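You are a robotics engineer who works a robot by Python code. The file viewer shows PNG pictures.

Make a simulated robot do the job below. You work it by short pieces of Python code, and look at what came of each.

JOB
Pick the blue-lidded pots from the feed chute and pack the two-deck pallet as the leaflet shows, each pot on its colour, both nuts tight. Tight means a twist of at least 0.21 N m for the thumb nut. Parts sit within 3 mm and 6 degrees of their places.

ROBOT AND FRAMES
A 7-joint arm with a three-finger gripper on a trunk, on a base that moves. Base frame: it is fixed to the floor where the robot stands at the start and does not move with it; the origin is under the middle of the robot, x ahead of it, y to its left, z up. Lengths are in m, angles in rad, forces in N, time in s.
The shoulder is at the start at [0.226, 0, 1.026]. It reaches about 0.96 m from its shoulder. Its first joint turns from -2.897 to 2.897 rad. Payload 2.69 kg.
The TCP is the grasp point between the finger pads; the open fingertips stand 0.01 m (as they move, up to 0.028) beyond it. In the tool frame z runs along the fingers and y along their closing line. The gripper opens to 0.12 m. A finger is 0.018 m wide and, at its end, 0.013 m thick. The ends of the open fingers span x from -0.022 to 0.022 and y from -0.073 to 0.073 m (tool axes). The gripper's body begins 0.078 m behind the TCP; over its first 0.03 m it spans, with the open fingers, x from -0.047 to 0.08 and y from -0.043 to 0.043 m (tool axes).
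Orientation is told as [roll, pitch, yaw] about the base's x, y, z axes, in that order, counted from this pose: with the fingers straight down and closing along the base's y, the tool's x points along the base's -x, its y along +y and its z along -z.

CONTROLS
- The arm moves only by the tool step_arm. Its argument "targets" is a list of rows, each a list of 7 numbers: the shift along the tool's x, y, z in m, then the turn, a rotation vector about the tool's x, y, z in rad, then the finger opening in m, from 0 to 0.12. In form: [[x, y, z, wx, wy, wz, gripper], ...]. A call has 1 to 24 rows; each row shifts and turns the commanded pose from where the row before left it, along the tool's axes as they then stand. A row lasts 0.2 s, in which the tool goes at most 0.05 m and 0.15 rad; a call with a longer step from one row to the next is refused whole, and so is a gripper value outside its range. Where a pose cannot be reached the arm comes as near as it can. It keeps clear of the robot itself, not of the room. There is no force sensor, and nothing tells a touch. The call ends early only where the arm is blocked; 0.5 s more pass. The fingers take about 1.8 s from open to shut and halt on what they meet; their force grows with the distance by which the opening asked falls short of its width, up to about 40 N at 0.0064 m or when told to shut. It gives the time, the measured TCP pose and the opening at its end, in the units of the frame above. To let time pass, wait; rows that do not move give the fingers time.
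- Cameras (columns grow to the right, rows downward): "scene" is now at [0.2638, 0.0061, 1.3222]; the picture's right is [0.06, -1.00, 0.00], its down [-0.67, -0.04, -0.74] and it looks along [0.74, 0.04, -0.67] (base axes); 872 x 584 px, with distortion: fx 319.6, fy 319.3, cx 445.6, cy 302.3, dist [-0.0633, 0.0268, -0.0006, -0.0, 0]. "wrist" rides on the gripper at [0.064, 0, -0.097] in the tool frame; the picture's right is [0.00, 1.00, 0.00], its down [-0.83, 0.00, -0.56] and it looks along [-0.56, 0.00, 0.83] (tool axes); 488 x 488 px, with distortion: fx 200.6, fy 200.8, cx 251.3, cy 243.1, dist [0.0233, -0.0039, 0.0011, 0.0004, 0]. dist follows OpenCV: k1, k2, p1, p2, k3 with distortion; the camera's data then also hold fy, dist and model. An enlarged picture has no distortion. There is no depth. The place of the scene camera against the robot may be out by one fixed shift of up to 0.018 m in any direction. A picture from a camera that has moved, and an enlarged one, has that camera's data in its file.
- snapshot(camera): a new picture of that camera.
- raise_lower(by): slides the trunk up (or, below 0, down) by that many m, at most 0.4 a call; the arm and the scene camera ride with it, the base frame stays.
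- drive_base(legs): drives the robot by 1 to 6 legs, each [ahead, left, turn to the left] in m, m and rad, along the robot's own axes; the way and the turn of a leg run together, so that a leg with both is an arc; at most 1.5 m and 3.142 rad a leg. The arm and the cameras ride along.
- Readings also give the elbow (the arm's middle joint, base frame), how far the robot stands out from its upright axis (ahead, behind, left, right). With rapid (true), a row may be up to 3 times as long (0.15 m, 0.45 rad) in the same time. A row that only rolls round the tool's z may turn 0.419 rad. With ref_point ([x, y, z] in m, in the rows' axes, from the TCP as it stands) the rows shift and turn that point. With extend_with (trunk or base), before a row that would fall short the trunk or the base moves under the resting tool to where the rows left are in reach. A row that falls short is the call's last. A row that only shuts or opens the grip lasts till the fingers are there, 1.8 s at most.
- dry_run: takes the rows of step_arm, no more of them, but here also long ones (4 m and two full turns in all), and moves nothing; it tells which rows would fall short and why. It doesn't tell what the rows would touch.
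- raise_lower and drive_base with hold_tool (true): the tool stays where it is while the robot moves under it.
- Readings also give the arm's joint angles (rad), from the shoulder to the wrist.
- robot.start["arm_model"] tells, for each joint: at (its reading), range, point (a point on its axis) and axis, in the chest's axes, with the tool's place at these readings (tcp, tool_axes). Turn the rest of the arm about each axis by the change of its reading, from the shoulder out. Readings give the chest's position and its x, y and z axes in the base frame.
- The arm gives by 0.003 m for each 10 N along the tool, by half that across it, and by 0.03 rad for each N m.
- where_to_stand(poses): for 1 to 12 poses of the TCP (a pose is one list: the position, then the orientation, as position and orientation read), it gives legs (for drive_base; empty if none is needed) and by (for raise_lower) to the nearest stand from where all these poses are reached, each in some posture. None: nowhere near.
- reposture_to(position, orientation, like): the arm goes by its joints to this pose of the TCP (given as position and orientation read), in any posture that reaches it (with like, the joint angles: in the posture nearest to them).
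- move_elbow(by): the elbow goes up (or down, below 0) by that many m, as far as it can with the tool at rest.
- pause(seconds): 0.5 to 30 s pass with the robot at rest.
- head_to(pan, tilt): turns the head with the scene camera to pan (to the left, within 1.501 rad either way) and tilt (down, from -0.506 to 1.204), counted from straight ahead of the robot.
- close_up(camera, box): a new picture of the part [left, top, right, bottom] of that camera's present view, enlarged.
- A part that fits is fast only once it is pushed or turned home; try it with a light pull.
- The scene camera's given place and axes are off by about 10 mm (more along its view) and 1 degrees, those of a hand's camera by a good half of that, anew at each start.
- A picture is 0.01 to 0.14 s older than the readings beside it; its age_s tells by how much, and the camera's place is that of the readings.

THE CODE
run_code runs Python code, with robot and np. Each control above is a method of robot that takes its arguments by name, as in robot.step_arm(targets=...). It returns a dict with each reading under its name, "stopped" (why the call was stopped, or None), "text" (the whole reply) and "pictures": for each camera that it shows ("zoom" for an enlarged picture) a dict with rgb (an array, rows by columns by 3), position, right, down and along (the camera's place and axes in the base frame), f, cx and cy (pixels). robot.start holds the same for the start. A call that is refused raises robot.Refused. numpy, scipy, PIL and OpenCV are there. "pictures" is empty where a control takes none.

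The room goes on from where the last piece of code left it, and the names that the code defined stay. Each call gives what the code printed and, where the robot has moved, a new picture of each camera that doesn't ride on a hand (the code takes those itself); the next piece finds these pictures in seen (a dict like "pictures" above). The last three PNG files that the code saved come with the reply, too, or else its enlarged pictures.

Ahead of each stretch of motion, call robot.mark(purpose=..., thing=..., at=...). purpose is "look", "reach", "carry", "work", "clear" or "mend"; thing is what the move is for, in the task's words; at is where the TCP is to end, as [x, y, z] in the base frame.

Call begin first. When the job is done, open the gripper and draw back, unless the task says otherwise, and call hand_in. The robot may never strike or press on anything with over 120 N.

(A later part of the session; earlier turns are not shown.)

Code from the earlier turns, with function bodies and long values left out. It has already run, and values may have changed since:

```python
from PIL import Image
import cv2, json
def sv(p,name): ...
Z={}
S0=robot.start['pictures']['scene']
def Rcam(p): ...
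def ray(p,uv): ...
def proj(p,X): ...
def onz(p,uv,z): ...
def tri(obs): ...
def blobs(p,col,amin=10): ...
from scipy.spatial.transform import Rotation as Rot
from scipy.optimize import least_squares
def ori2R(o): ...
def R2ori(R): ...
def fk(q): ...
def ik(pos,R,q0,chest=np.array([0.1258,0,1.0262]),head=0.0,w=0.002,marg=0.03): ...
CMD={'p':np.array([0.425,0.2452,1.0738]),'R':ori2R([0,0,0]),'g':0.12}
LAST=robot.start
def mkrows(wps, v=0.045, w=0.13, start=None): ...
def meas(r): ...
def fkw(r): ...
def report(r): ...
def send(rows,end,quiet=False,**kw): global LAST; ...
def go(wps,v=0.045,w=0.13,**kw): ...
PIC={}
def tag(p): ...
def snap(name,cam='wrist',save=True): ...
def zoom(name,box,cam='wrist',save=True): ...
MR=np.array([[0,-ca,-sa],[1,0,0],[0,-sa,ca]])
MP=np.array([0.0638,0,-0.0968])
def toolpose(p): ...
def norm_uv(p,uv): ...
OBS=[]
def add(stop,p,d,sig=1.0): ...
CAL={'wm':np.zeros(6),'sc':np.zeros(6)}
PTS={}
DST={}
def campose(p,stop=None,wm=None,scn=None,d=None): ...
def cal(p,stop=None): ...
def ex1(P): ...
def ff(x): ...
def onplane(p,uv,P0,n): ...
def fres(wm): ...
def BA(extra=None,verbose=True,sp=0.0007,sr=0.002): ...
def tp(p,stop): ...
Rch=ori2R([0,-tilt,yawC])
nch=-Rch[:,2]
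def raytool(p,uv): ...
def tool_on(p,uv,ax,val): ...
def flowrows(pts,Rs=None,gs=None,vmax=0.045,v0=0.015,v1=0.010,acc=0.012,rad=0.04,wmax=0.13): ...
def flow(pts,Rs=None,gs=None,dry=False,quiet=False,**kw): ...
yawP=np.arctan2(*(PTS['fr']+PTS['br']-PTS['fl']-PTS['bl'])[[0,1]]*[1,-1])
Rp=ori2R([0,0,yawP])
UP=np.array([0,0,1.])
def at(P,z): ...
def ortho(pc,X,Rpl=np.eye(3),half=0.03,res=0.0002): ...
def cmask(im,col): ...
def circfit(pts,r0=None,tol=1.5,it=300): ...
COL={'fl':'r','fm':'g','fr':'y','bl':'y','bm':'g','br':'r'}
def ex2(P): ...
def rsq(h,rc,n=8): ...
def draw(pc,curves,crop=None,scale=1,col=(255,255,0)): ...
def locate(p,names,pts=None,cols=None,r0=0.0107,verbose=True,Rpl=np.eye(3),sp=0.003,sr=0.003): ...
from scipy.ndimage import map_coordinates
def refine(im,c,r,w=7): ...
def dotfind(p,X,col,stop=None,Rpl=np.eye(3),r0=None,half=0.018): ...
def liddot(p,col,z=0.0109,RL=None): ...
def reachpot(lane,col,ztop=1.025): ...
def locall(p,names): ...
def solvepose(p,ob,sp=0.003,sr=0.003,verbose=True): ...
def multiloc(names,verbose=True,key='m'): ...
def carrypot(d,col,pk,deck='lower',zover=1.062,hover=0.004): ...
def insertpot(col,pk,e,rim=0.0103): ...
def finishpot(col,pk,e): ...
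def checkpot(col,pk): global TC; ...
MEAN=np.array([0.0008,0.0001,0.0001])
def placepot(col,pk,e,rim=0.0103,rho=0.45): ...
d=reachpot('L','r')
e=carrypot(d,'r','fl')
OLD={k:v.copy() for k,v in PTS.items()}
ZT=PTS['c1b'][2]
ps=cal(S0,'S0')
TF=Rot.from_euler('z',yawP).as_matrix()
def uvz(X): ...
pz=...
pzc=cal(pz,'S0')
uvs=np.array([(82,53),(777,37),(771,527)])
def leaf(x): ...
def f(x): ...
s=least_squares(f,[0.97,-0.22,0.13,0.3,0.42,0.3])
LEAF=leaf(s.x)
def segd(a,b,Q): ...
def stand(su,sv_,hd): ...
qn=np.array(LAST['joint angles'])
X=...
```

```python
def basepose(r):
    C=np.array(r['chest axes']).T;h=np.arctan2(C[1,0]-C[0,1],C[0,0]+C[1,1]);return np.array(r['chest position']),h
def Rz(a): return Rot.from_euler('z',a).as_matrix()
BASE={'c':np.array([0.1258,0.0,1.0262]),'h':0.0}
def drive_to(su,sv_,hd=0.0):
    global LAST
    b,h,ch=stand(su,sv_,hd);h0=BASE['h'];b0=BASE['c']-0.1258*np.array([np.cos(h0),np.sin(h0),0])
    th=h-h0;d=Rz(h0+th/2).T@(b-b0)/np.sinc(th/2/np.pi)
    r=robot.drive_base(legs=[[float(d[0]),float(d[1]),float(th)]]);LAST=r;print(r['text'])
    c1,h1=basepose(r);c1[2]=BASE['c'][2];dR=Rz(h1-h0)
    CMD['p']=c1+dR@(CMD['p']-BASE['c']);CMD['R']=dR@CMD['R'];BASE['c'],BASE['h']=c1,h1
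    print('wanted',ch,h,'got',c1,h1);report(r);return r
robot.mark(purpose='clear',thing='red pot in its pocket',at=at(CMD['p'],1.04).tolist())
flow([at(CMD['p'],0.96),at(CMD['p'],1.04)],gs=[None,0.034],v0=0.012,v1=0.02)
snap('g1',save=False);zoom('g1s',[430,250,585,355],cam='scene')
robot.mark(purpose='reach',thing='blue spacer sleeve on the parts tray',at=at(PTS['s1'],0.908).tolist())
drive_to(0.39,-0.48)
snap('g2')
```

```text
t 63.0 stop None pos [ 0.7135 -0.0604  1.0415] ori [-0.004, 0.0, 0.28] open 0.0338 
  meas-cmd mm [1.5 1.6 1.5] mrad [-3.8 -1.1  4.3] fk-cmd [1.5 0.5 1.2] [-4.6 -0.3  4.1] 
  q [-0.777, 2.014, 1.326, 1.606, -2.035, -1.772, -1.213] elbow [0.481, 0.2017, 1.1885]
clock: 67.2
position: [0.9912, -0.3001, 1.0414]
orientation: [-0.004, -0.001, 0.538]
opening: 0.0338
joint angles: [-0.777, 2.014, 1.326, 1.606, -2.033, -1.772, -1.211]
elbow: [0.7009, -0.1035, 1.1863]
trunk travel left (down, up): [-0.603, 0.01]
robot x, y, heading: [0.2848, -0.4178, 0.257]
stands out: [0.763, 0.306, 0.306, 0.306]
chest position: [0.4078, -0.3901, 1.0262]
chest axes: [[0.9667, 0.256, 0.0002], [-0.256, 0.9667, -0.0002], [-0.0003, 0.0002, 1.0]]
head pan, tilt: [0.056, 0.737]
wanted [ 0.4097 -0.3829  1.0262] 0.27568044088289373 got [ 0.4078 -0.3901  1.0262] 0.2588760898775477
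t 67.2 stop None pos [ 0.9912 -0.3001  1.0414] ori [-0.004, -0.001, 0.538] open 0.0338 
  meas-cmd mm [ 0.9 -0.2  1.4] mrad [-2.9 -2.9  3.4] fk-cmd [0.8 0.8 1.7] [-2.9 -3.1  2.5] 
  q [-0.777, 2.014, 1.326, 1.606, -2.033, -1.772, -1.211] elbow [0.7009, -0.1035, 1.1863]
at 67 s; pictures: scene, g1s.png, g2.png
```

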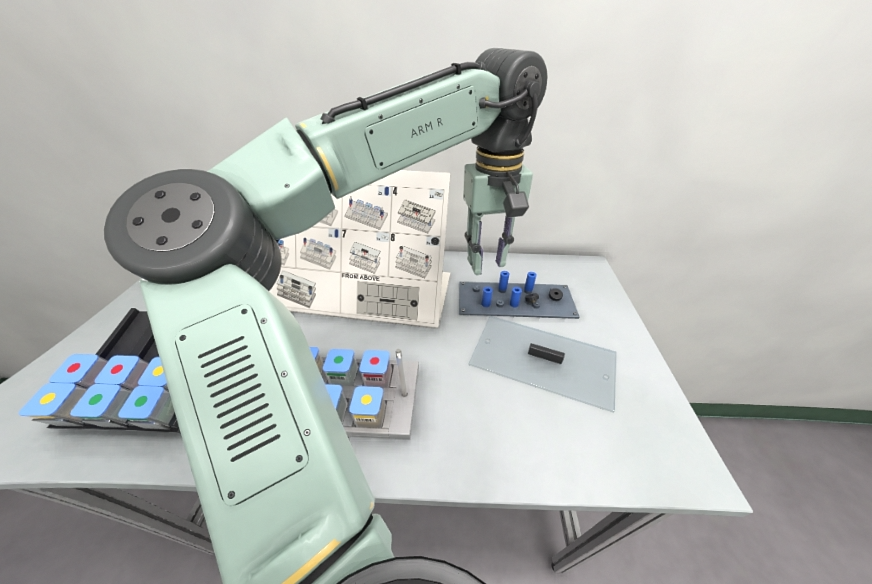

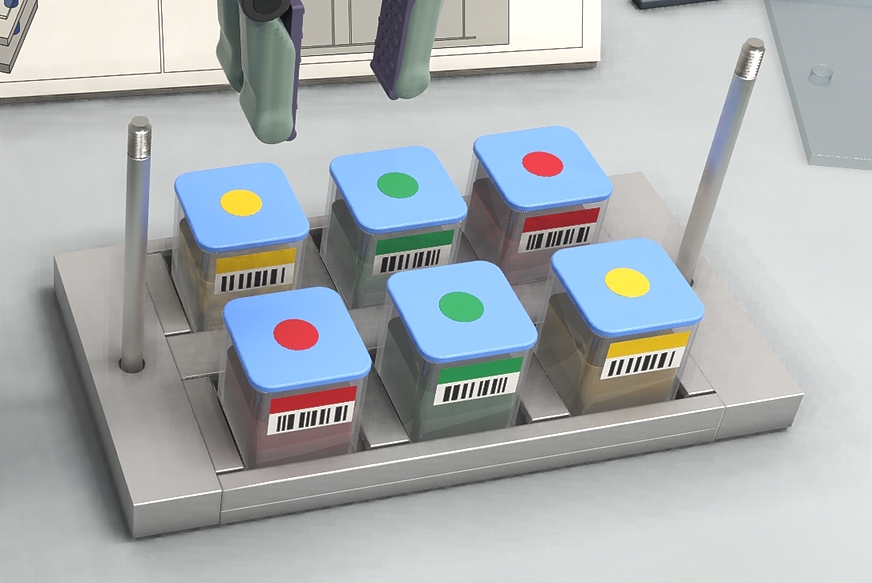

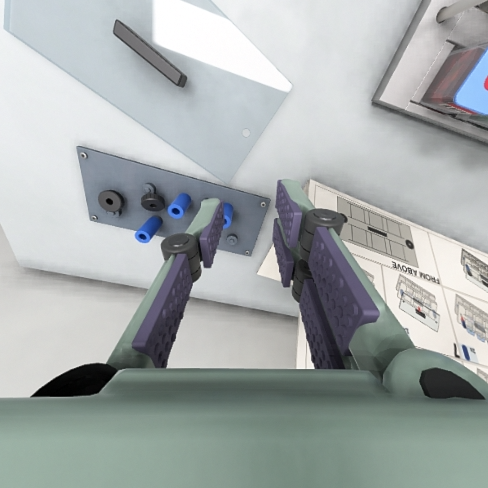

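```python
zoom('g2t',[65,135,245,315]);zoom('g2st',[455,255,585,335],cam='scene');zoom('g2sp',[315,335,445,445],cam='scene')
for k in ['Pbm','Pbr','Pfr']:
    f=dotfind(PIC['g2sp'],PTS[k],COL[k],r0=0.0079);print(k,((f[0]-PTS[k])*1e3).round(1),f[1:])
for k in ['s1','s2','s4','n1','n2','covL']: print(k,proj(cal(PIC['g2t']),PTS[k]),proj(cal(PIC['g2st']),PTS[k]))
print(proj(cal(PIC['g2sp']),[PTS['tipR'],PTS['footR']]))
```

```text
Pbm [1.9 1.5 0. ] (array([223.9917, 128.9283]), np.float64(0.007872099386135296), 1.0)
Pbr [1.8 1.2 0. ] (array([413.1531, 134.1501]), np.float64(0.007888507976422168), 1.0)
Pfr [1.7 1.3 0. ] (array([368.3532, 336.7637]), np.float64(0.007892741354032345), 1.0)
s1 [[428.6653 233.3063]] [[218.9343 260.5813]]
s2 [[296.5604 206.843 ]] [[416.4743 261.1137]]
s4 [[209.4039 274.8688]] [[514.2532 158.2913]]
n1 [[236.9615 190.8013]] [[511.5069 296.6653]]
n2 [[119.9535 181.1815]] [[680.498  282.4703]]
covL [[494.4081  -9.1303]] [[213.8756 598.2359]]
[[537.4932  86.7012]
 [569.6963 314.9574]]
at 67 s; pictures: g2t.png, g2st.png, g2sp.png
```

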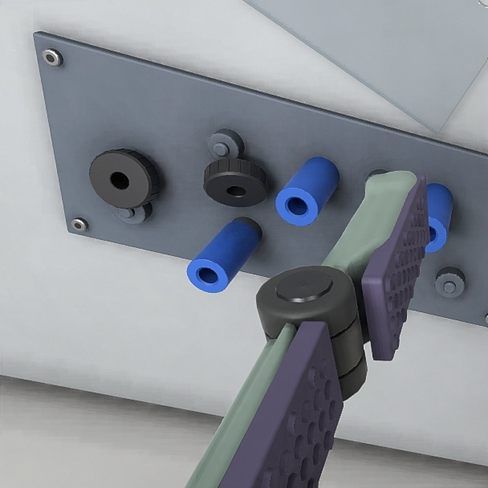

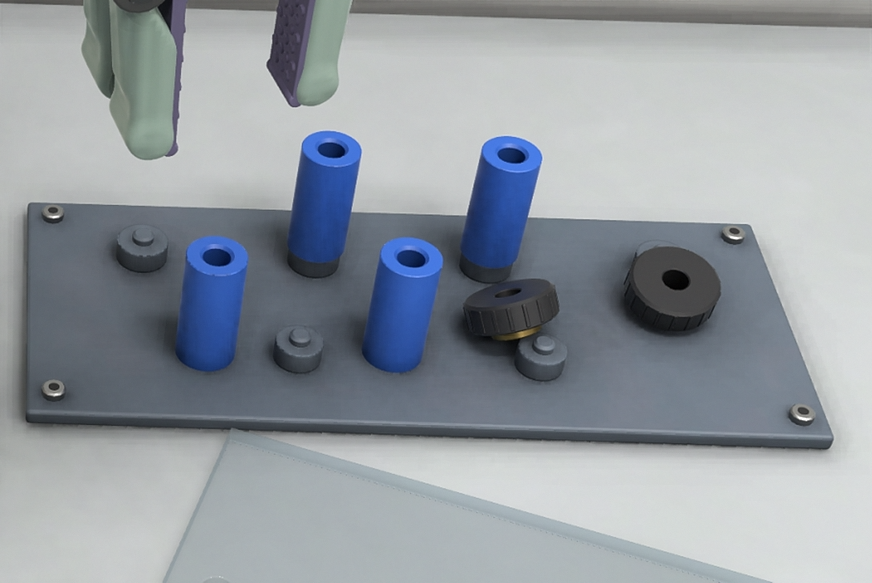

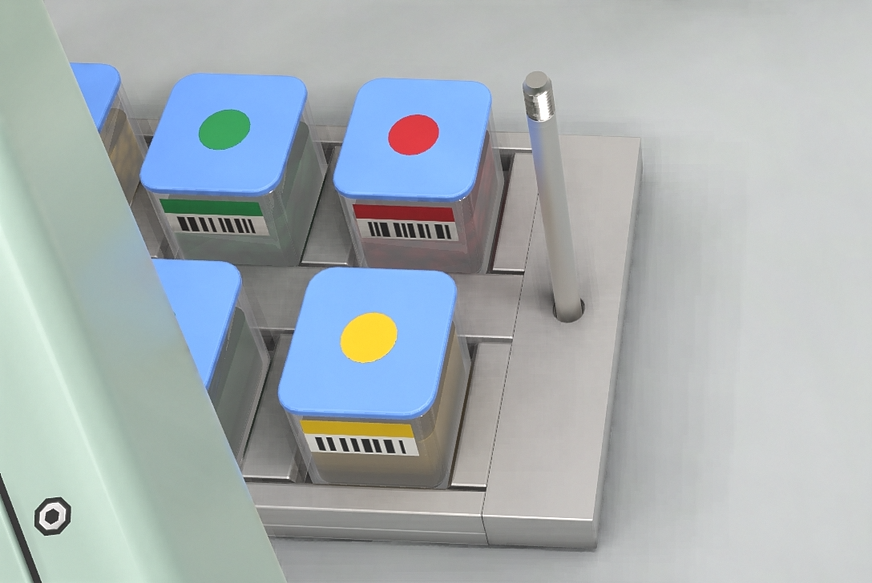

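```python
PL=['Pfl','Pfm','Pfr','Pbl','Pbm','Pbr']
for k in PL:
    f=dotfind(PIC['g1s'],PTS[k],COL[k],r0=0.0079);add('S2',PIC['g1s'],{k:f[1]},0.6)
add('S2',PIC['g1s'],{'footL':(132,366),'tipL':(140,122),'tipR':(753,44),'c1':(133,505)},1.5)
for k in ['Pbm','Pbr','Pfr']:
    f=dotfind(PIC['g2sp'],PTS[k],COL[k],r0=0.0079);add('SA',PIC['g2sp'],{k:f[1]},0.6)
add('SA',PIC['g2sp'],{'tipR':(537,79),'footR':(568.5,309)},1.5)
add('SA',PIC['g2st'],{'s1':(216.5,256),'s2':(411.5,257),'s3':(331,149),'s4':(511,154),'n1':(508,292),'n2':(676,280),'t1':(53,388),'t2':(802,411),'t3':(734,233),'t4':(52,212)},1.5)
add('g2',PIC['g2t'],{'s2':(296.5,206),'s4':(207.5,275),'n1':(235,191),'n2':(119.5,180.5),'t2':(52,58),'t3':(79,226)},1.0)
add('S0',Z['tray'],{'t2':(768,353),'t3':(562,184)},2);add('S0',Z['small'],{'t1':(89,284)},1.5)
for nm in ['c1','d1']:
    for o in PIC[nm]['ob']:
        if o[0][0]=='P': OBS.append((nm,PIC[nm],o[0],o[1],0.6/600))
def ex3(P):
    e=ex2(P)
    for k in ['fl','fm','fr','bl','bm','br']: e+=list((P['P'+k]-P[k]-(OLD['P'+k]-OLD[k]))/0.0003)
    e.append((P['s1'][2]-P['s2'][2])/0.0002);e.append((P['s3'][2]-P['s4'][2])/0.0002) if 's3' in P else None
    return e
# a point seen from one stop only gets its place from the pocket below it
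for k in ['Pfl','Pfm']: OBS.append(('S2b',PIC['g1s'],k,[o for o in OBS if o[2]==k][0][3],1/1700))
OLD2={k:v.copy() for k,v in PTS.items()}
BA(ex3,sp=0.001)
for k in ['L0','R0','fl','br','Pbr','Pfl','footL','footR','tipL','tipR','c1b','s1','s2','s3','s4','n1','n2','t1','t2','t3','covL','dL','dR']: print(k,PTS[k],((PTS[k]-OLD2.get(k,PTS[k]))*1e3).round(1))
pc=cal(PIC['g2st'],'SA')
for a,b in [((186.5,256),(247,256)),((204,256),(229,256))]: print('dia',np.linalg.norm(onz(pc,a,PTS['s1'][2])-onz(pc,b,PTS['s1'][2])))
X=PTS['s1'].copy()
for L in [0.04,0.042,0.044,0.046]: print(L,proj(pc,X-[0,0,L]-TF[:,0]*0.0105))
pc=cal(PIC['g2sp'],'SA');print('rod',np.linalg.norm(onz(pc,(524,88),0.977)-onz(pc,(552,88),0.977)),np.linalg.norm(onz(pc,(553,309),0.8675)-onz(pc,(585,309),0.8675)))
```

```text
rms 0.2955150243063984 wm [ -6.6   0.6   3.7  -0.    0.5 -13.4] +- [0.5 0.3 0.8 1.4 1.9 1.8] sc [17.9 -4.8 -5.   2.2  5.9 -6.5]
  S0 [ 0.3 -0.1  0.3  0.4  0.1  0.1]
  S1 [ 0.3  0.1 -0.1  0.1 -0.1  0. ]
  S2 [ 0.2  0.1  0.1  0.3 -0.1 -0.1]
  S2b [ 0.1  0.1  0.1  0.1 -0.2  0.1]
  SA [-0.7 -0.5 -0.3 -1.2  0.  -0.1]
  a1 [-0.2 -0.1  0.7  0.9 -0.3  0.6]
  a2 [ 0.2  0.1 -0.5  0.1  0.7 -0.3]
  a3 [-0.2  0.1 -0.4 -0.   0.1  0.1]
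  b1 [-0.  -0.2  0.  -0.9  0.7  0.5]
  c1 [ 0.5  0.2 -0.2 -0.  -0.6 -0.3]
  d1 [-0.3 -0.3  0.1 -0.1 -0.2  0.8]
  g2 [-0.1  0.4  0.2 -0.2  0.1 -0.1]
  w0 [-0.1  0.2  0.1  0.1 -0.5 -0.4]
L0 [0.5932 0.2405 0.9275] [-0.1  0.2 -0.2]
R0 [0.6294 0.1136 0.9275] [ 0.   0.1 -0.3]
fl [ 0.7141 -0.0621  0.8564] [ 0.1 -0.1 -0.3]
br [ 0.8175 -0.1617  0.8564] [ 0.3 -0.3 -0.3]
Pbr [ 0.8164 -0.1608  0.9071] [ 0.3 -0.3 -0.4]
Pfl [ 0.7129 -0.0615  0.9072] [ 0.  -0.  -0.3]
footL [ 0.7347 -0.0041  0.867 ] [ 0.1 -0.1 -0.5]
footR [ 0.7963 -0.2195  0.867 ] [ 0.4 -0.4 -0.5]
tipL [ 0.7347 -0.004   0.9801] [ 0.1 -0.1 -0. ]
tipR [ 0.7963 -0.2195  0.98  ] [ 0.5 -0.3 -0.2]
c1b [ 0.6671 -0.0078  0.8473] [ 0.1 -0.1 -0.4]
s1 [ 1.0682 -0.295   0.896 ] [ 0.7 -0.3 -0.3]
s2 [ 1.0877 -0.3543  0.896 ] [-0.7  0.3  0.5]
s3 [ 1.1252 -0.3203  0.9043] [0. 0. 0.]
s4 [ 1.1417 -0.378   0.9043] [ 0.7 -0.3 -0.1]
n1 [ 1.1118 -0.387   0.8705] [ 0.7 -0.3 -0.1]
n2 [ 1.1382 -0.4397  0.8694] [-0.4  0.1  0.2]
t1 [ 1.0331 -0.2524  0.8564] [0. 0. 0.]
t2 [ 1.0993 -0.4843  0.8571] [0. 0. 0.]
t3 [ 1.1884 -0.4597  0.8565] [0. 0. 0.]
covL [ 0.9652 -0.3201  0.8544] [ 0.1 -0.2  0.1]
dL [0.9377 0.5108 0.8657] [ 0.3  0.8 -0.5]
dR [1.0037 0.2974 0.8657] [ 0.5  0.5 -0.5]
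dia 0.01938773675613261
dia 0.008011430695845022
0.04 [[206.591  370.0194]]
0.042 [[206.0114 374.4681]]
0.044 [[205.434  378.8998]]
0.046 [[204.8589 383.3144]]
rod 0.00756796075968328 0.010077986553267394
at 67 s; pictures: none, as the robot has not moved
```

```python
robot.mark(purpose='reach',thing='blue spacer sleeve on the parts tray',at=at(PTS['s1'],0.9075).tolist())
flow([at(PTS['s1'],0.985),at(PTS['s1'],0.94),at(PTS['s1'],0.9075)],[Rp,None,None],rad=[0.04,0.01],v1=0.008)
zoom('h1',[205,180,295,270]);zoom('h1s',[460,265,520,320],cam='scene');snap('h1f')
```

```text
t 68.7 stop None pos [ 1.07   -0.2955  0.9098] ori [-0.002, 0.003, 0.282] open 0.0338 
  meas-cmd mm [ 1.8 -0.5  2.3] mrad [-2.7  2.3  6.3] fk-cmd [1.6 0.9 2.2] [-1.9  0.1  5.9] 
  q [-0.62, 1.803, 1.52, 1.47, -1.799, -1.642, -0.887] elbow [0.7567, -0.1184, 1.1095]
at 69 s; pictures: scene, h1.png, h1s.png, h1f.png
```

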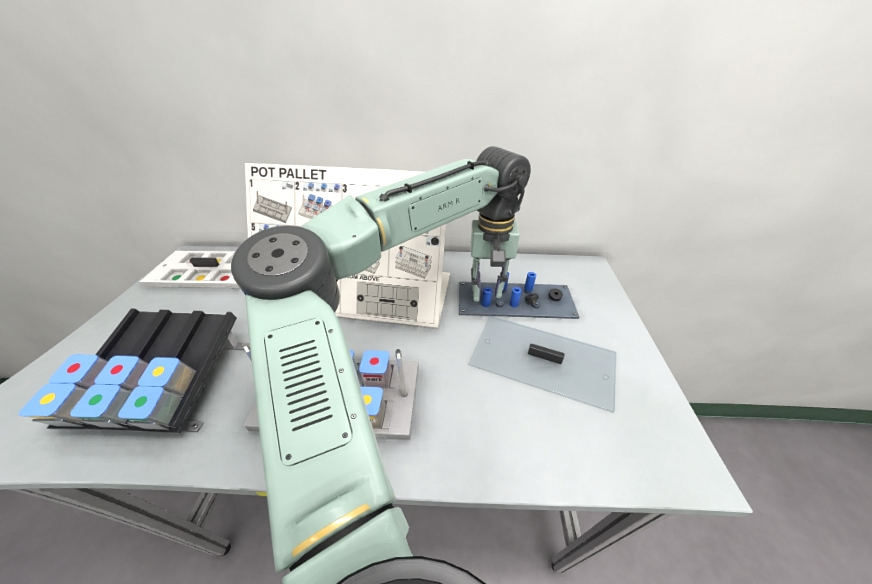

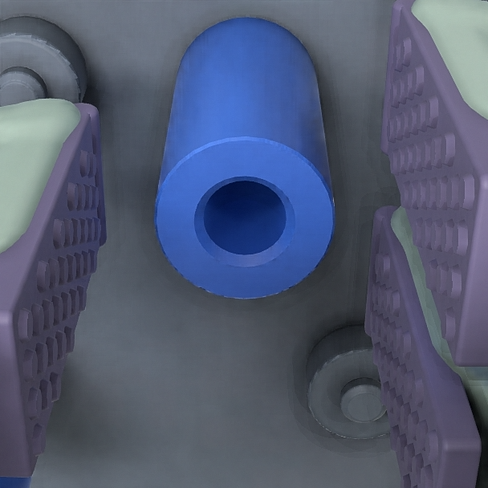

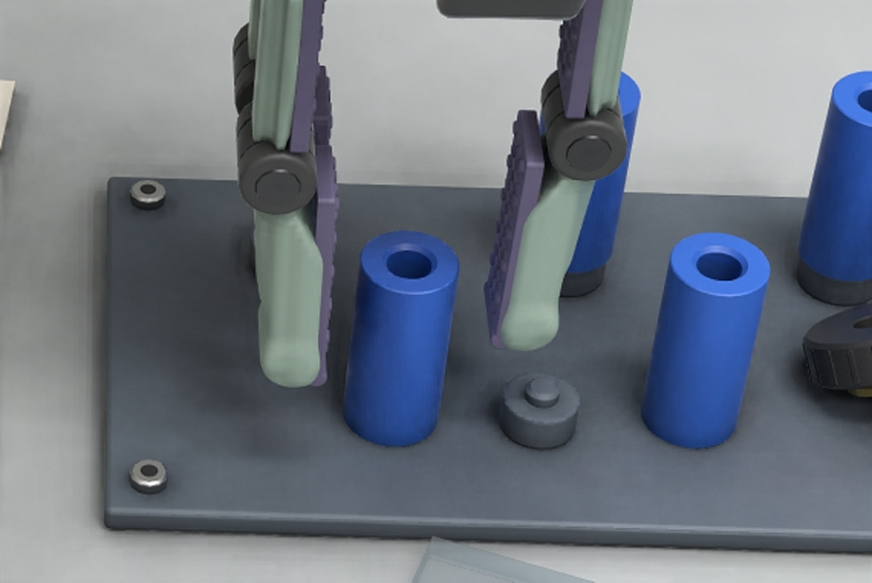

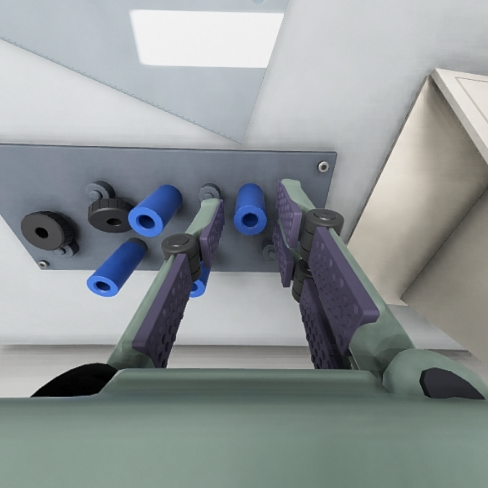

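```python
def edgecirc(pc,X,r,Rpl=np.eye(3),w=0.002,res=0.0001,it=2,sign=0):
    """strongest-edge circle of about radius r round X in the plane Rpl; gives centre, radius, cover"""
    for k in range(it):
        im,back=ortho(pc,X,Rpl,r+w+0.002,res);imf=cv2.GaussianBlur(im.astype(np.float32),(0,0),1.2);c=np.array([(im.shape[1]-1)/2]*2)
        ang=np.linspace(0,2*np.pi,120,endpoint=False);rs=(r+np.arange(-w,w,res/2))/res
        xs=c[0]+np.cos(ang)[:,None]*rs;ys=c[1]+np.sin(ang)[:,None]*rs
        S=np.stack([map_coordinates(imf[...,j],[ys,xs],order=1,mode='nearest') for j in range(3)],-1)
        dS=np.gradient(S,axis=1);G=np.linalg.norm(dS,axis=2)
        if sign: G=G*(np.sign(dS.sum(2))==sign)
        pts=[]
        for i in range(len(ang)):
            g=G[i];js=[j for j in range(1,len(g)-1) if g[j]>g[j-1] and g[j]>=g[j+1] and g[j]>0.8]
            for j in sorted(js,key=lambda j:-g[j])[:2 if k==0 else 1]: pts.append([xs[i,j],ys[i,j]])
        if len(pts)<15: return None
        f=circfit(np.array(pts),r/res,tol=1.5,it=600)
        if f is None: return None
        X=back(*f[0]);r=f[1]*res;w=0.0005
    return X,r,f[2]
def toolcam(p):
    q=dict(p);q['position']=MP+CAL['wm'][:3];q['right'],q['down'],q['along']=(Rot.from_rotvec(CAL['wm'][3:]).as_matrix()@MR).T;return q
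FLIP=np.diag([-1.,1,-1])
def circ_in_tool(p,X0,r,RT=None,**kw):
    f=edgecirc(toolcam(p),np.array(X0,float),r,FLIP,**kw)
    if RT is None or f is None: return f
    o=MP+CAL['wm'][:3];return o+(f[0]-o)*RT/f[1],f[1],f[2]
X0=tool_on(PIC['h1'],(245,214),2,0.0138);print(X0)
print(circ_in_tool(PIC['h1'],X0,0.0097),circ_in_tool(PIC['h1'],X0+[0,0,0.001],0.0044,w=0.0008),circ_in_tool(PIC['h1'],X0,0.0055,w=0.0006))
f=edgecirc(cal(PIC['h1s'],'SA'),PTS['s1'],0.0097);print(f)
f2=circ_in_tool(PIC['h1'],X0,0.0097);t,R=toolpose(PIC['h1'])
X,e_=tri([(cal(PIC['h1']),proj(toolcam(PIC['h1']),f2[0])[0]),(cal(PIC['h1s'],'SA'),proj(cal(PIC['h1s'],'SA'),f[0])[0])]);print(X,e_,R.T@(X-t))
zoom('h1n',[10,170,150,310]);zoom('h1sn',[520,280,570,315],cam='scene')
```

```text
[0.0026 0.0007 0.0138]
(array([0.0015, 0.0006, 0.0138]), np.float64(0.009729084657699616), 0.8888888888888888) (array([0.0016, 0.0006, 0.0148]), np.float64(0.004579622779389776), 1.0) (array([0.0016, 0.0006, 0.0138]), np.float64(0.005588510169160433), 1.0)
(array([ 1.0689, -0.2951,  0.896 ]), np.float64(0.009662953471883999), 0.9444444444444444)
[ 1.068  -0.2953  0.8967] [0.00010951874672953344, 0.00010951874672940943] [0.0022 0.0007 0.0124]
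at 69 s; pictures: h1n.png, h1sn.png
```

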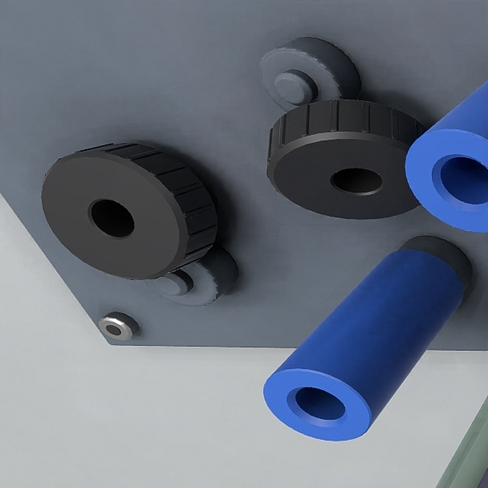

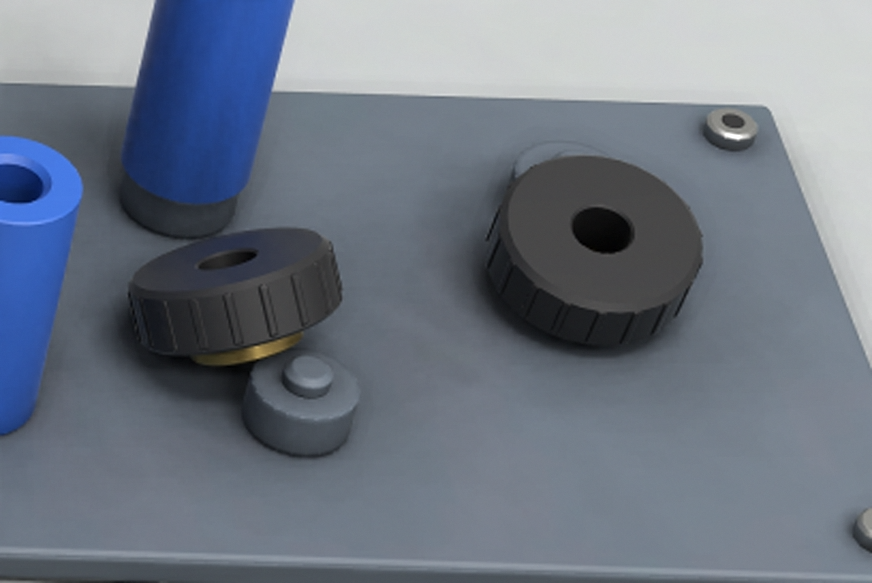

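```python
RS=0.00965
go([(CMD['p']+CMD['R']@np.array([0.0012,0.0004,0.0008]),None,0.026),(None,None,0.0145)])
zoom('h2',[205,180,295,270]);print(circ_in_tool(PIC['h2'],[0.0005,0,0.0125],RS,RT=RS))
zoom('h2s',[460,265,520,320],cam='scene')
```

```text
t 69.9 stop None pos [ 1.07   -0.2954  0.9092] ori [-0.002, 0.003, 0.282] open 0.0193 
  meas-cmd mm [ 3.1 -0.5  2.5] mrad [-2.7  2.3  6.3] fk-cmd [1.8 0.2 2.6] [-1.1  0.8  5. ] 
  q [-0.621, 1.803, 1.52, 1.475, -1.799, -1.642, -0.89] elbow [0.7556, -0.1161, 1.1117]
(array([0.0023, 0.0003, 0.0108]), np.float64(0.00980774840915366), 0.8888888888888888)
at 70 s; pictures: scene, h2.png, h2s.png
```

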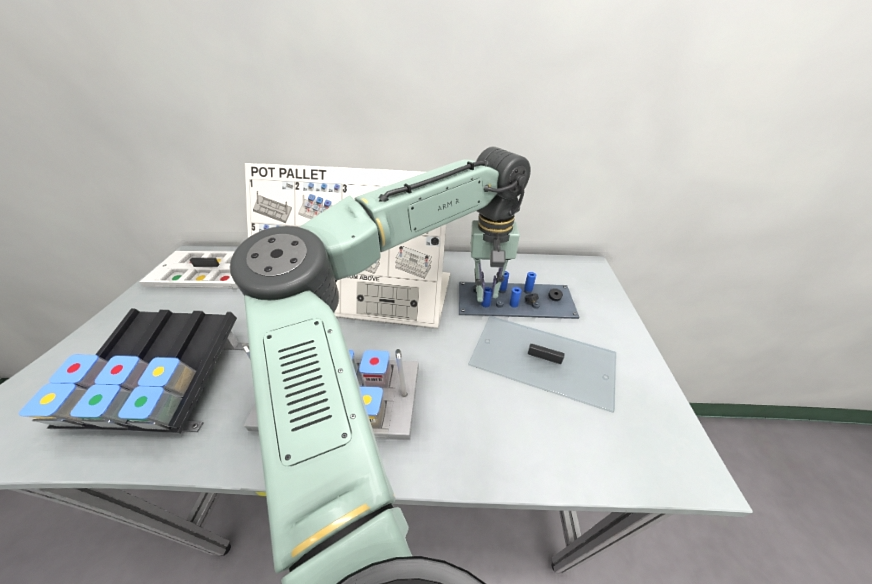

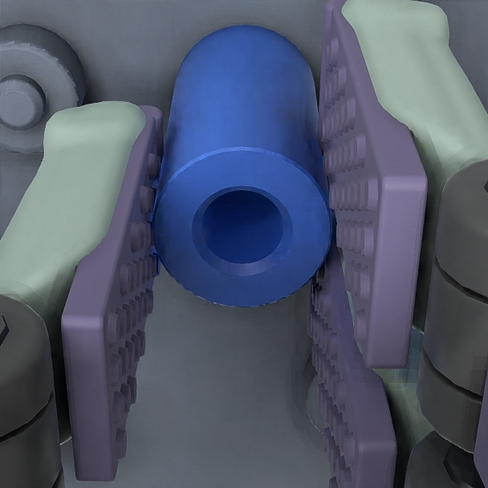

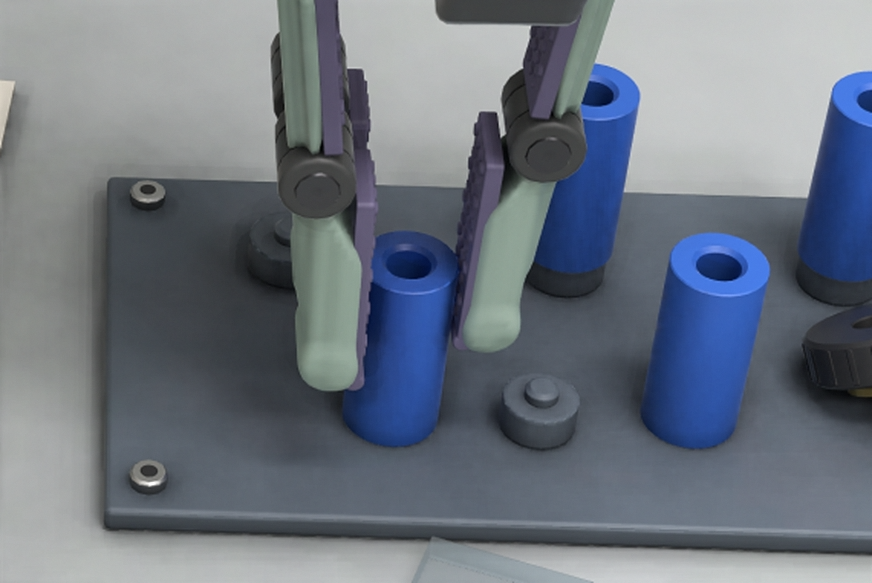

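```python
def W(u,v,z): return TF@np.array([u,v,z])
LS=0.042
sl=np.array([0.0015,0.0003,0.0115+LS])
tg=PTS['tipL']+[0,0,0.006]-Rp@sl-MEAN
robot.mark(purpose='carry',thing='spacer sleeve onto the left rod',at=at(tg,0.921).tolist())
pts=[at(CMD['p'],1.0),W(0.85,-0.53,1.055),at(tg,1.058),tg]
flow(pts,dry=True,rad=[0.05,0.06,0.015],v0=0.008,v1=0.005,acc=0.009)
flow(pts,rad=[0.05,0.06,0.015],v0=0.008,v1=0.005,acc=0.009)
zoom('i1',[205,150,295,240]);zoom('i1b',[205,180,295,270],save=False);print(circ_in_tool(PIC['i1b'],[0.0015,0,0.0115],RS,RT=RS))
snap('i1f')
uv=proj(cal(tag(dict(seen['scene'],cam='scene'))),PTS['tipL'])[0];print(uv)
zoom('i1s',[uv[0]-40,uv[1]-45,uv[0]+40,uv[1]+25],cam='scene')
```

```text
17 every row is in reach
t 73.8 stop None pos [ 0.7367 -0.0035  1.0404] ori [-0.002, 0.003, 0.282] open 0.0193 
  meas-cmd mm [1.3 0.5 0.9] mrad [-2.7  2.3  6.3] fk-cmd [ 0.5  1.1 -0.4] [-3.8  0.3  5.9] 
  q [-1.731, 1.895, 1.152, 1.824, -2.012, -1.869, -0.253] elbow [0.3982, -0.0454, 1.1558]
(array([0.0009, 0.0003, 0.0128]), np.float64(0.00953270622615472), 0.9444444444444444)
[243.9035 344.97  ]
at 74 s; pictures: scene, i1.png, i1f.png, i1s.png
```

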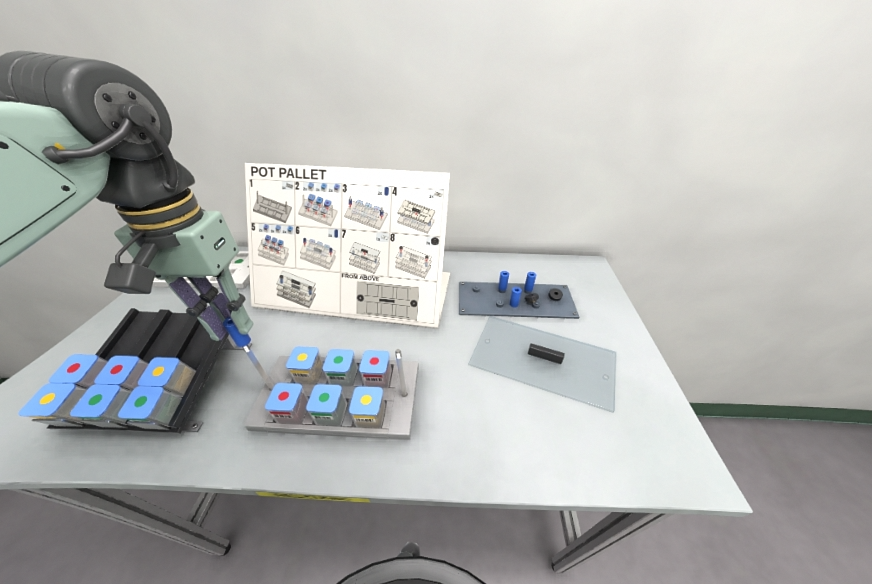

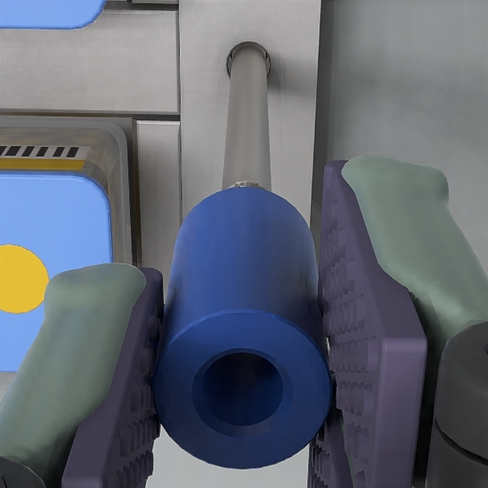

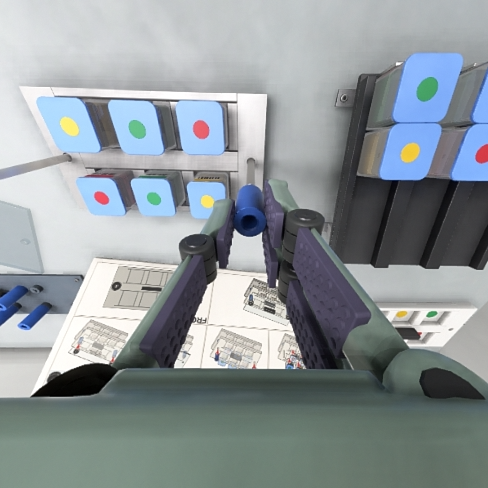

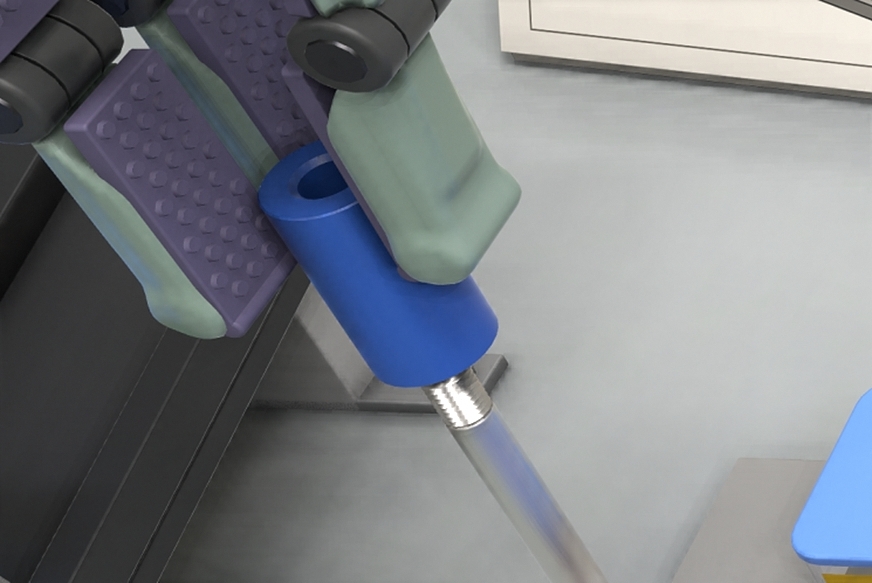

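```python
KNOWN=list(PL)
t,R=multiloc(KNOWN)
print('tip in tool',R.T@(PTS['tipL']-t)*1e3,'foot',R.T@(PTS['footL']-t)*1e3)
print(circ_in_tool(PIC['i1b'],[0.0012,0.0003,0.012],0.00555,w=0.0005),circ_in_tool(PIC['i1b'],[0.0012,0.0003,0.013],0.00455,w=0.0005))
def circle(c,r,Rpl=np.eye(3),n=48):
    a=np.linspace(0,2*np.pi,n,endpoint=False);return c+r*(np.cos(a)[:,None]*Rpl[:,0]+np.sin(a)[:,None]*Rpl[:,1])
def sceneloc(names,key='sl',verbose=True):
    full=snap(key,'scene',save=False);pc=cal(full);ob=[]
    for k in names:
        uv=proj(pc,PTS[k])[0]
        if not(20<uv[0]<850 and 20<uv[1]<560): continue
        z=zoom(key+k,[uv[0]-45,uv[1]-30,uv[0]+45,uv[1]+30],'scene',save=False);ob+=locall(z,[k])
    def f(d):
        t,R=campose(full,d=d);res=[d[:3]/0.002,d[3:]/0.002]
        for k,xy,cv_,_ in ob:
            c=R.T@(PTS[k]-t);res.append((c[:2]/c[2]-xy)*c[2]/(0.00015/cv_**2))
        return np.concatenate(res)
    s=least_squares(f,np.zeros(6),x_scale=1e-3);DST['now']=s.x
    if verbose: print(' scene dots',[o[0] for o in ob],(s.x*1e3).round(1),np.abs(s.fun[6:]).max().round(1) if ob else None)
sceneloc(KNOWN)
def withd(p,d):
    DST['tmp']=d;return cal(p,'tmp')
top=np.array([0.0012,0.0003,0.012])
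def overlay(curves,wp,sp,d,sw=2,ss=1):
    Image.fromarray(draw(withd(wp,d),curves,scale=sw)).save('o1.png');Image.fromarray(draw(cal(sp,'now'),curves,scale=ss)).save('o2.png')
cur=[circle(t+R@top,RS,R),circle(t+R@(top+[0,0,LS]),RS,R),circle(PTS['tipL']-[0,0,0.012],0.004),circle(PTS['tipL']-[0,0,0.04],0.004),circle(PTS['footL'],0.005)]
overlay(cur,PIC['i1'],PIC['i1s'],PIC['m']['d'])
```

```text
dots ['Pfl', 'Pfm', 'Pfr', 'Pbl', 'Pbm', 'Pbr'] d [ 0.4 -0.4 -0.5  0.4  0.1  0.7] res 0.6 true-cmd [ 1.7  0.1 -0.4] [-2.7  1.2  8. ]
tip in tool [ 2.2715  0.7105 58.9811] foot [  2.0378   0.8334 172.0955]
(array([0.0014, 0.0004, 0.012 ]), np.float64(0.005498498044259006), 1.0) (array([0.0014, 0.0004, 0.013 ]), np.float64(0.004504963357602835), 1.0)
 scene dots ['Pfl', 'Pfm', 'Pfr', 'Pbl', 'Pbm', 'Pbr'] [-0.7 -1.4  0.3  0.1  0.8  0.2] 1.1
at 74 s; pictures: o1.png, o2.png
```

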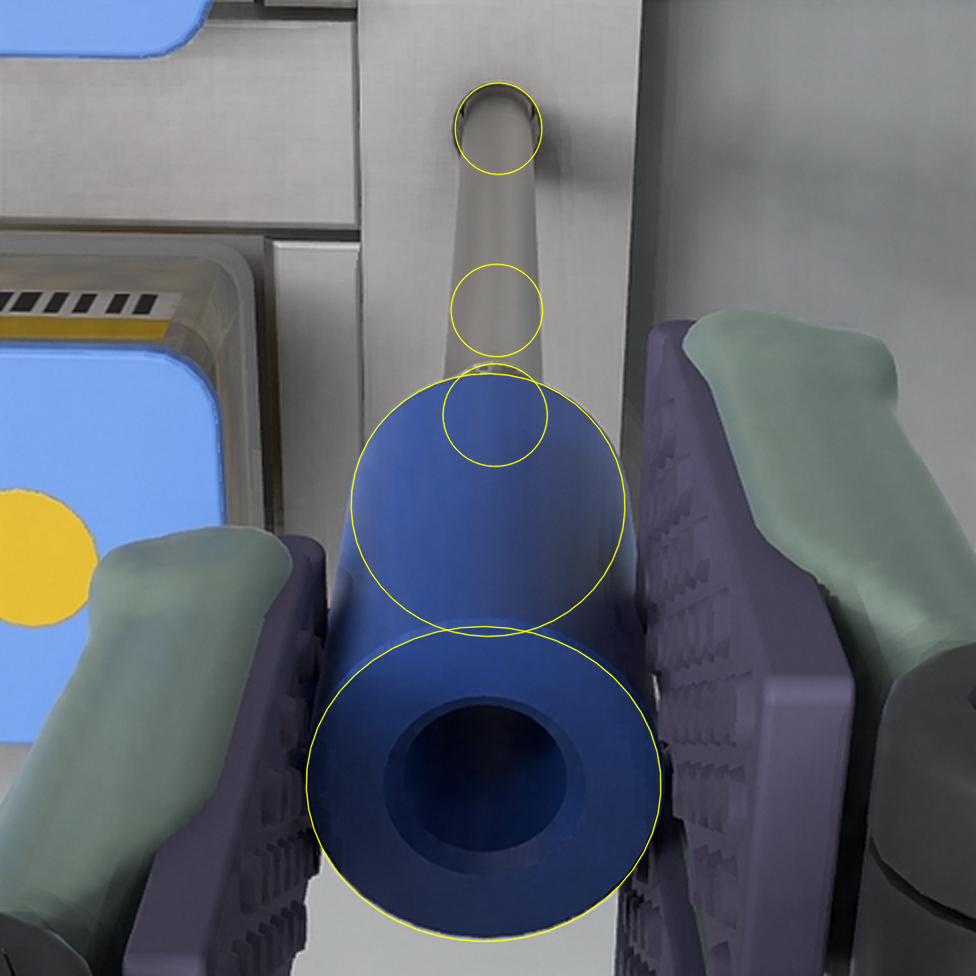

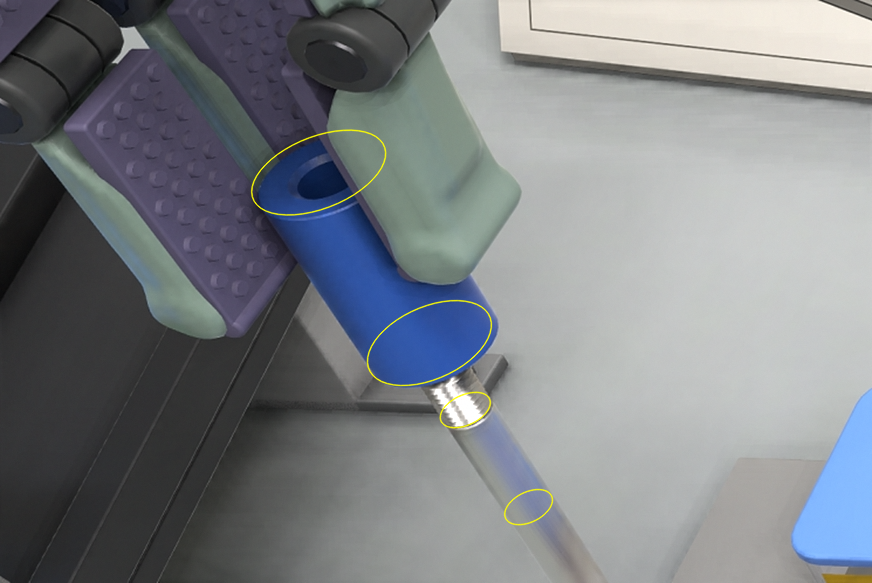

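```python
e=PTS['tipL']-(t+R@np.array([0.0015,0.0003,0.012+LS]));TC=t-CMD['p'];c=e*0.8+0.3*(TC-MEAN);print(e,c)
p0=CMD['p'].copy()
go([(p0+[c[0],c[1],-0.002],None,None,0.003),(p0+[c[0],c[1],-0.012],None,None,0.004),(p0+[c[0],c[1],-0.025],None,None,0.007)])
zoom('i2b',[205,180,295,270]);print(circ_in_tool(PIC['i2b'],[0.0014,0.0003,0.012],0.0055,w=0.0008))
t,R=multiloc(KNOWN);print('tip in tool',R.T@(PTS['tipL']-t)*1e3)
zoom('i2s',[210,315,290,385],cam='scene')
```

```text
[-0.0009  0.0002 -0.005 ] [-0.0004  0.0001 -0.0041]
t 75.4 stop None pos [ 0.7359 -0.0052  1.0154] ori [0.0, 0.005, 0.282] open 0.0193 
  meas-cmd mm [ 0.9 -1.3  0.9] mrad [-1.4  4.8  6.3] fk-cmd [-0.1  0.3  1.7] [-0.3  2.7  4.9] 
  q [-1.74, 1.859, 1.176, 1.871, -1.977, -1.845, -0.267] elbow [0.3936, -0.0399, 1.1406]
(array([0.0013, 0.0004, 0.012 ]), np.float64(0.005496363765029148), 1.0)
 dots ['Pfl', 'Pfm', 'Pfr', 'Pbl', 'Pbm', 'Pbr'] d [ 0.4 -0.4  0.3  0.1 -0.2  0.8] res 0.6 true-cmd [ 1.2 -0.8  1. ] [-0.6  3.3  7.4]
tip in tool [ 1.1109  1.0492 35.3957]
at 75 s; pictures: scene, i2b.png, i2s.png
```

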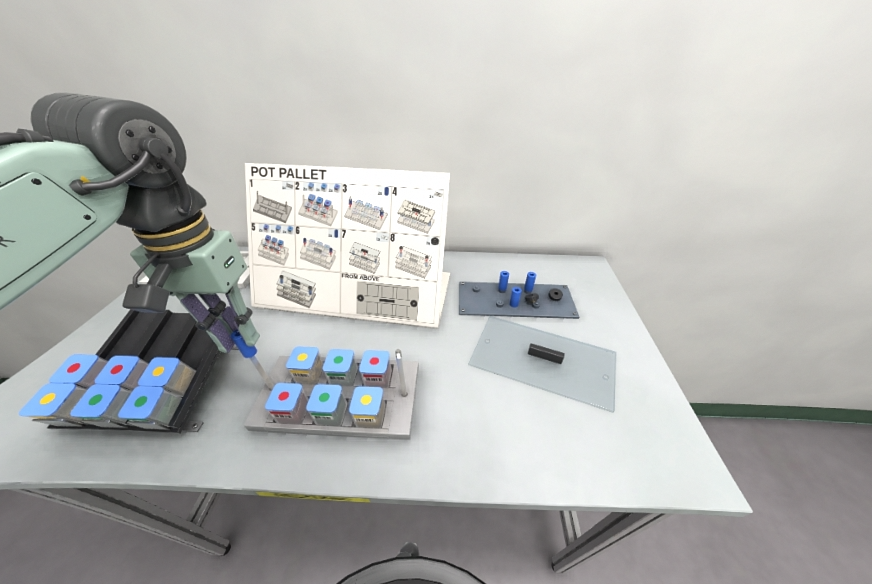

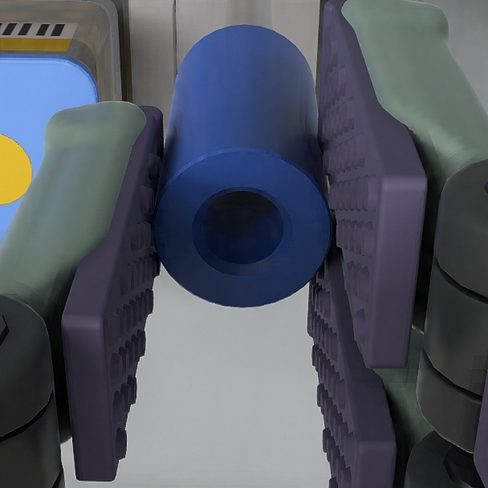

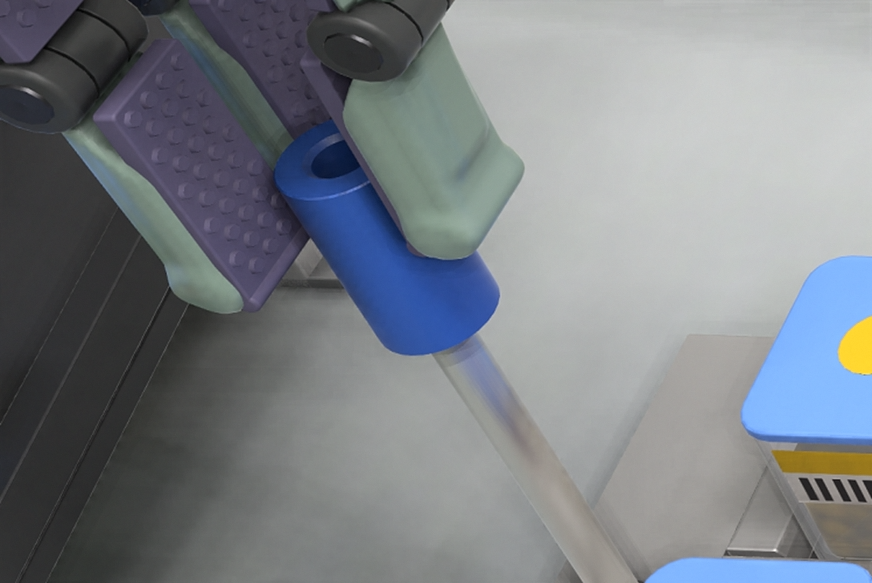

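```python
dz=PTS['footL'][2]-(t+R@np.array([0.0014,0.0003,0.012+LS]))[2];print(dz)
p0=CMD['p'].copy()
flow([p0+[0,0,dz+0.0003]],vmax=0.018,v0=0.008,v1=0.003,acc=0.005)
zoom('i3b',[205,180,295,270],save=False);print(circ_in_tool(PIC['i3b'],[0.0014,0.0003,0.012],0.0055,w=0.0008))
t,R=multiloc(KNOWN);print('foot in tool',R.T@(PTS['footL']-t)*1e3)
zoom('i3s',[235,345,315,415],cam='scene');sv(PIC['m'],'m.png')
```

```text
-0.09451123830121422
t 77.0 stop None pos [ 0.7367 -0.0043  0.9226] ori [0.003, 0.003, 0.283] open 0.0193 
  meas-cmd mm [ 1.7 -0.4  2.3] mrad [2.1 3.7 7.3] fk-cmd [ 1.2 -0.9  2.7] [1.4 4.3 6.6] 
  q [-1.765, 1.756, 1.328, 1.995, -1.841, -1.716, -0.295] elbow [0.3826, -0.0368, 1.0984]
(array([0.0014, 0.0004, 0.012 ]), np.float64(0.005500376565853953), 0.8333333333333334)
 dots ['Pfl', 'Pfm', 'Pbm'] d [-0.7  0.2  0.5 -0.4  0.4  3.1] res 0.5 true-cmd [ 1.  -0.7  2.8] [ 1.2  4.  12. ]
foot in tool [ 0.87    0.6551 56.1282]
at 77 s; pictures: scene, i3s.png, m.png
```

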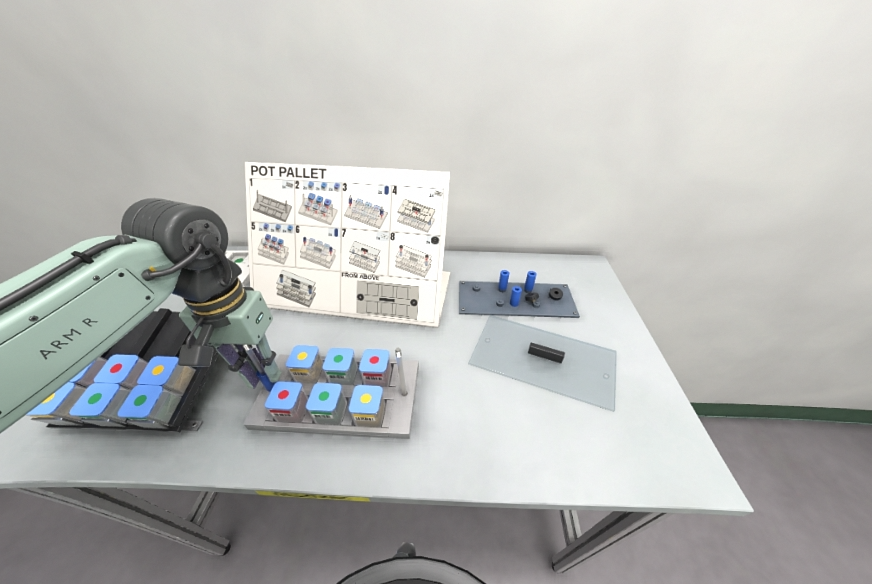

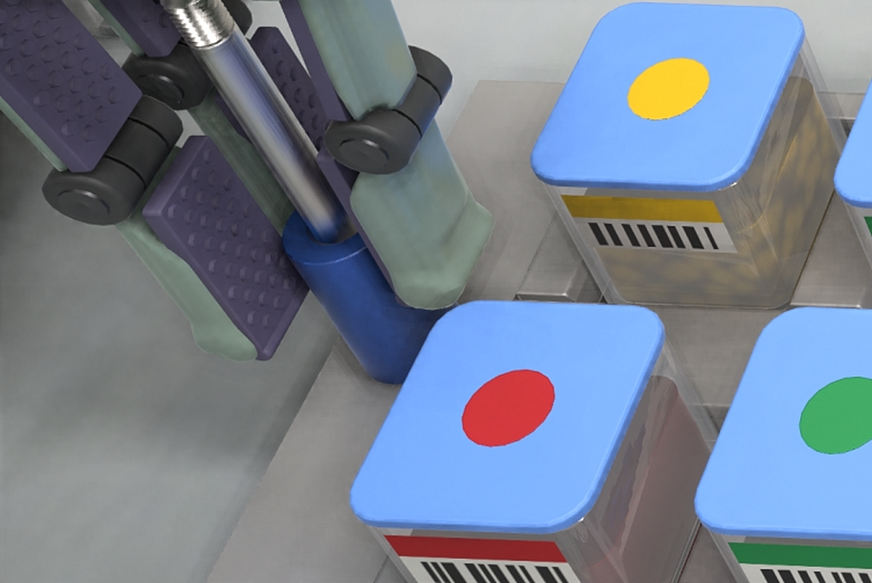

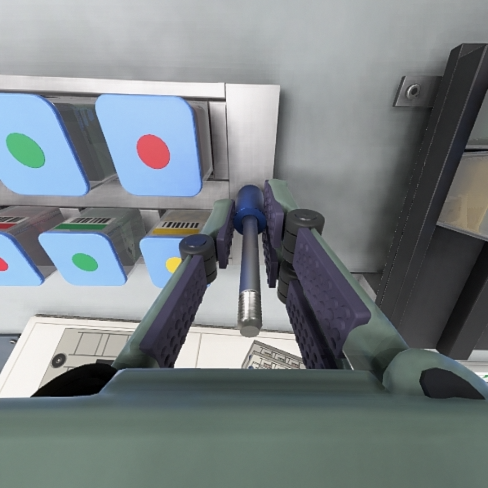

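```python
robot.mark(purpose='clear',thing='spacer sleeve on the left rod',at=at(CMD['p'],1.03).tolist())
go([(None,None,0.027)],quiet=True)
zoom('i4b',[205,180,295,270],save=False);f=circ_in_tool(PIC['i4b'],[0.001,0.0003,0.0135],0.0055,RT=0.0055,w=0.0012);print(f)
t,R=multiloc(KNOWN);print('sleeve top',t+R@f[0],PTS['footL'])
robot.mark(purpose='reach',thing='second blue spacer sleeve on the parts tray',at=at(PTS['s2'],0.908).tolist())
tg=PTS['s2']-[0.0015,0,0]
flow([at(CMD['p'],1.045),W(0.86,-0.55,1.035),at(tg,0.99),at(tg,0.94),at(tg,0.9075)],gs=[None,0.033,None,None,None],rad=[0.025,0.06,0.03,0.01],v0=0.012,v1=0.008)
zoom('h1',[205,180,295,270]);zoom('h1s',[490,265,550,320],cam='scene')
f=circ_in_tool(PIC['h1'],[0.0,0,0.013],RS,w=0.003);print(f);print(circ_in_tool(PIC['h1'],f[0],0.0055,RT=0.0055,w=0.0007))
```

```text
(array([0.0024, 0.0014, 0.0088]), np.float64(0.005751340618038972), 0.9166666666666666)
 dots ['Pfl', 'Pfm', 'Pbm'] d [-0.8  0.4  0.1  0.1 -0.4  3.3] res 0.5 true-cmd [ 2.4 -1.4 -0.6] [-3.1 -2.4 11.9]
sleeve top [ 0.7347 -0.0047  0.9109] [ 0.7347 -0.0041  0.867 ]
t 81.9 stop None pos [ 1.0881 -0.352   0.9083] ori [-0.003, -0.002, 0.283] open 0.0334 
  meas-cmd mm [1.9 2.3 0.8] mrad [-2.3 -2.7  7.3] fk-cmd [1.5 3.2 1.2] [-1.8 -6.4  6.8] 
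  q [-0.49, 1.845, 1.583, 1.415, -1.841, -1.595, -0.951] elbow [0.7835, -0.152, 1.1245]
(array([ 0.0008, -0.0028,  0.013 ]), np.float64(0.009744499097993607), 0.8611111111111112)
(array([ 0.0019, -0.0028,  0.0109]), np.float64(0.005609312720735249), 1.0)
at 82 s; pictures: scene, h1.png, h1s.png
```

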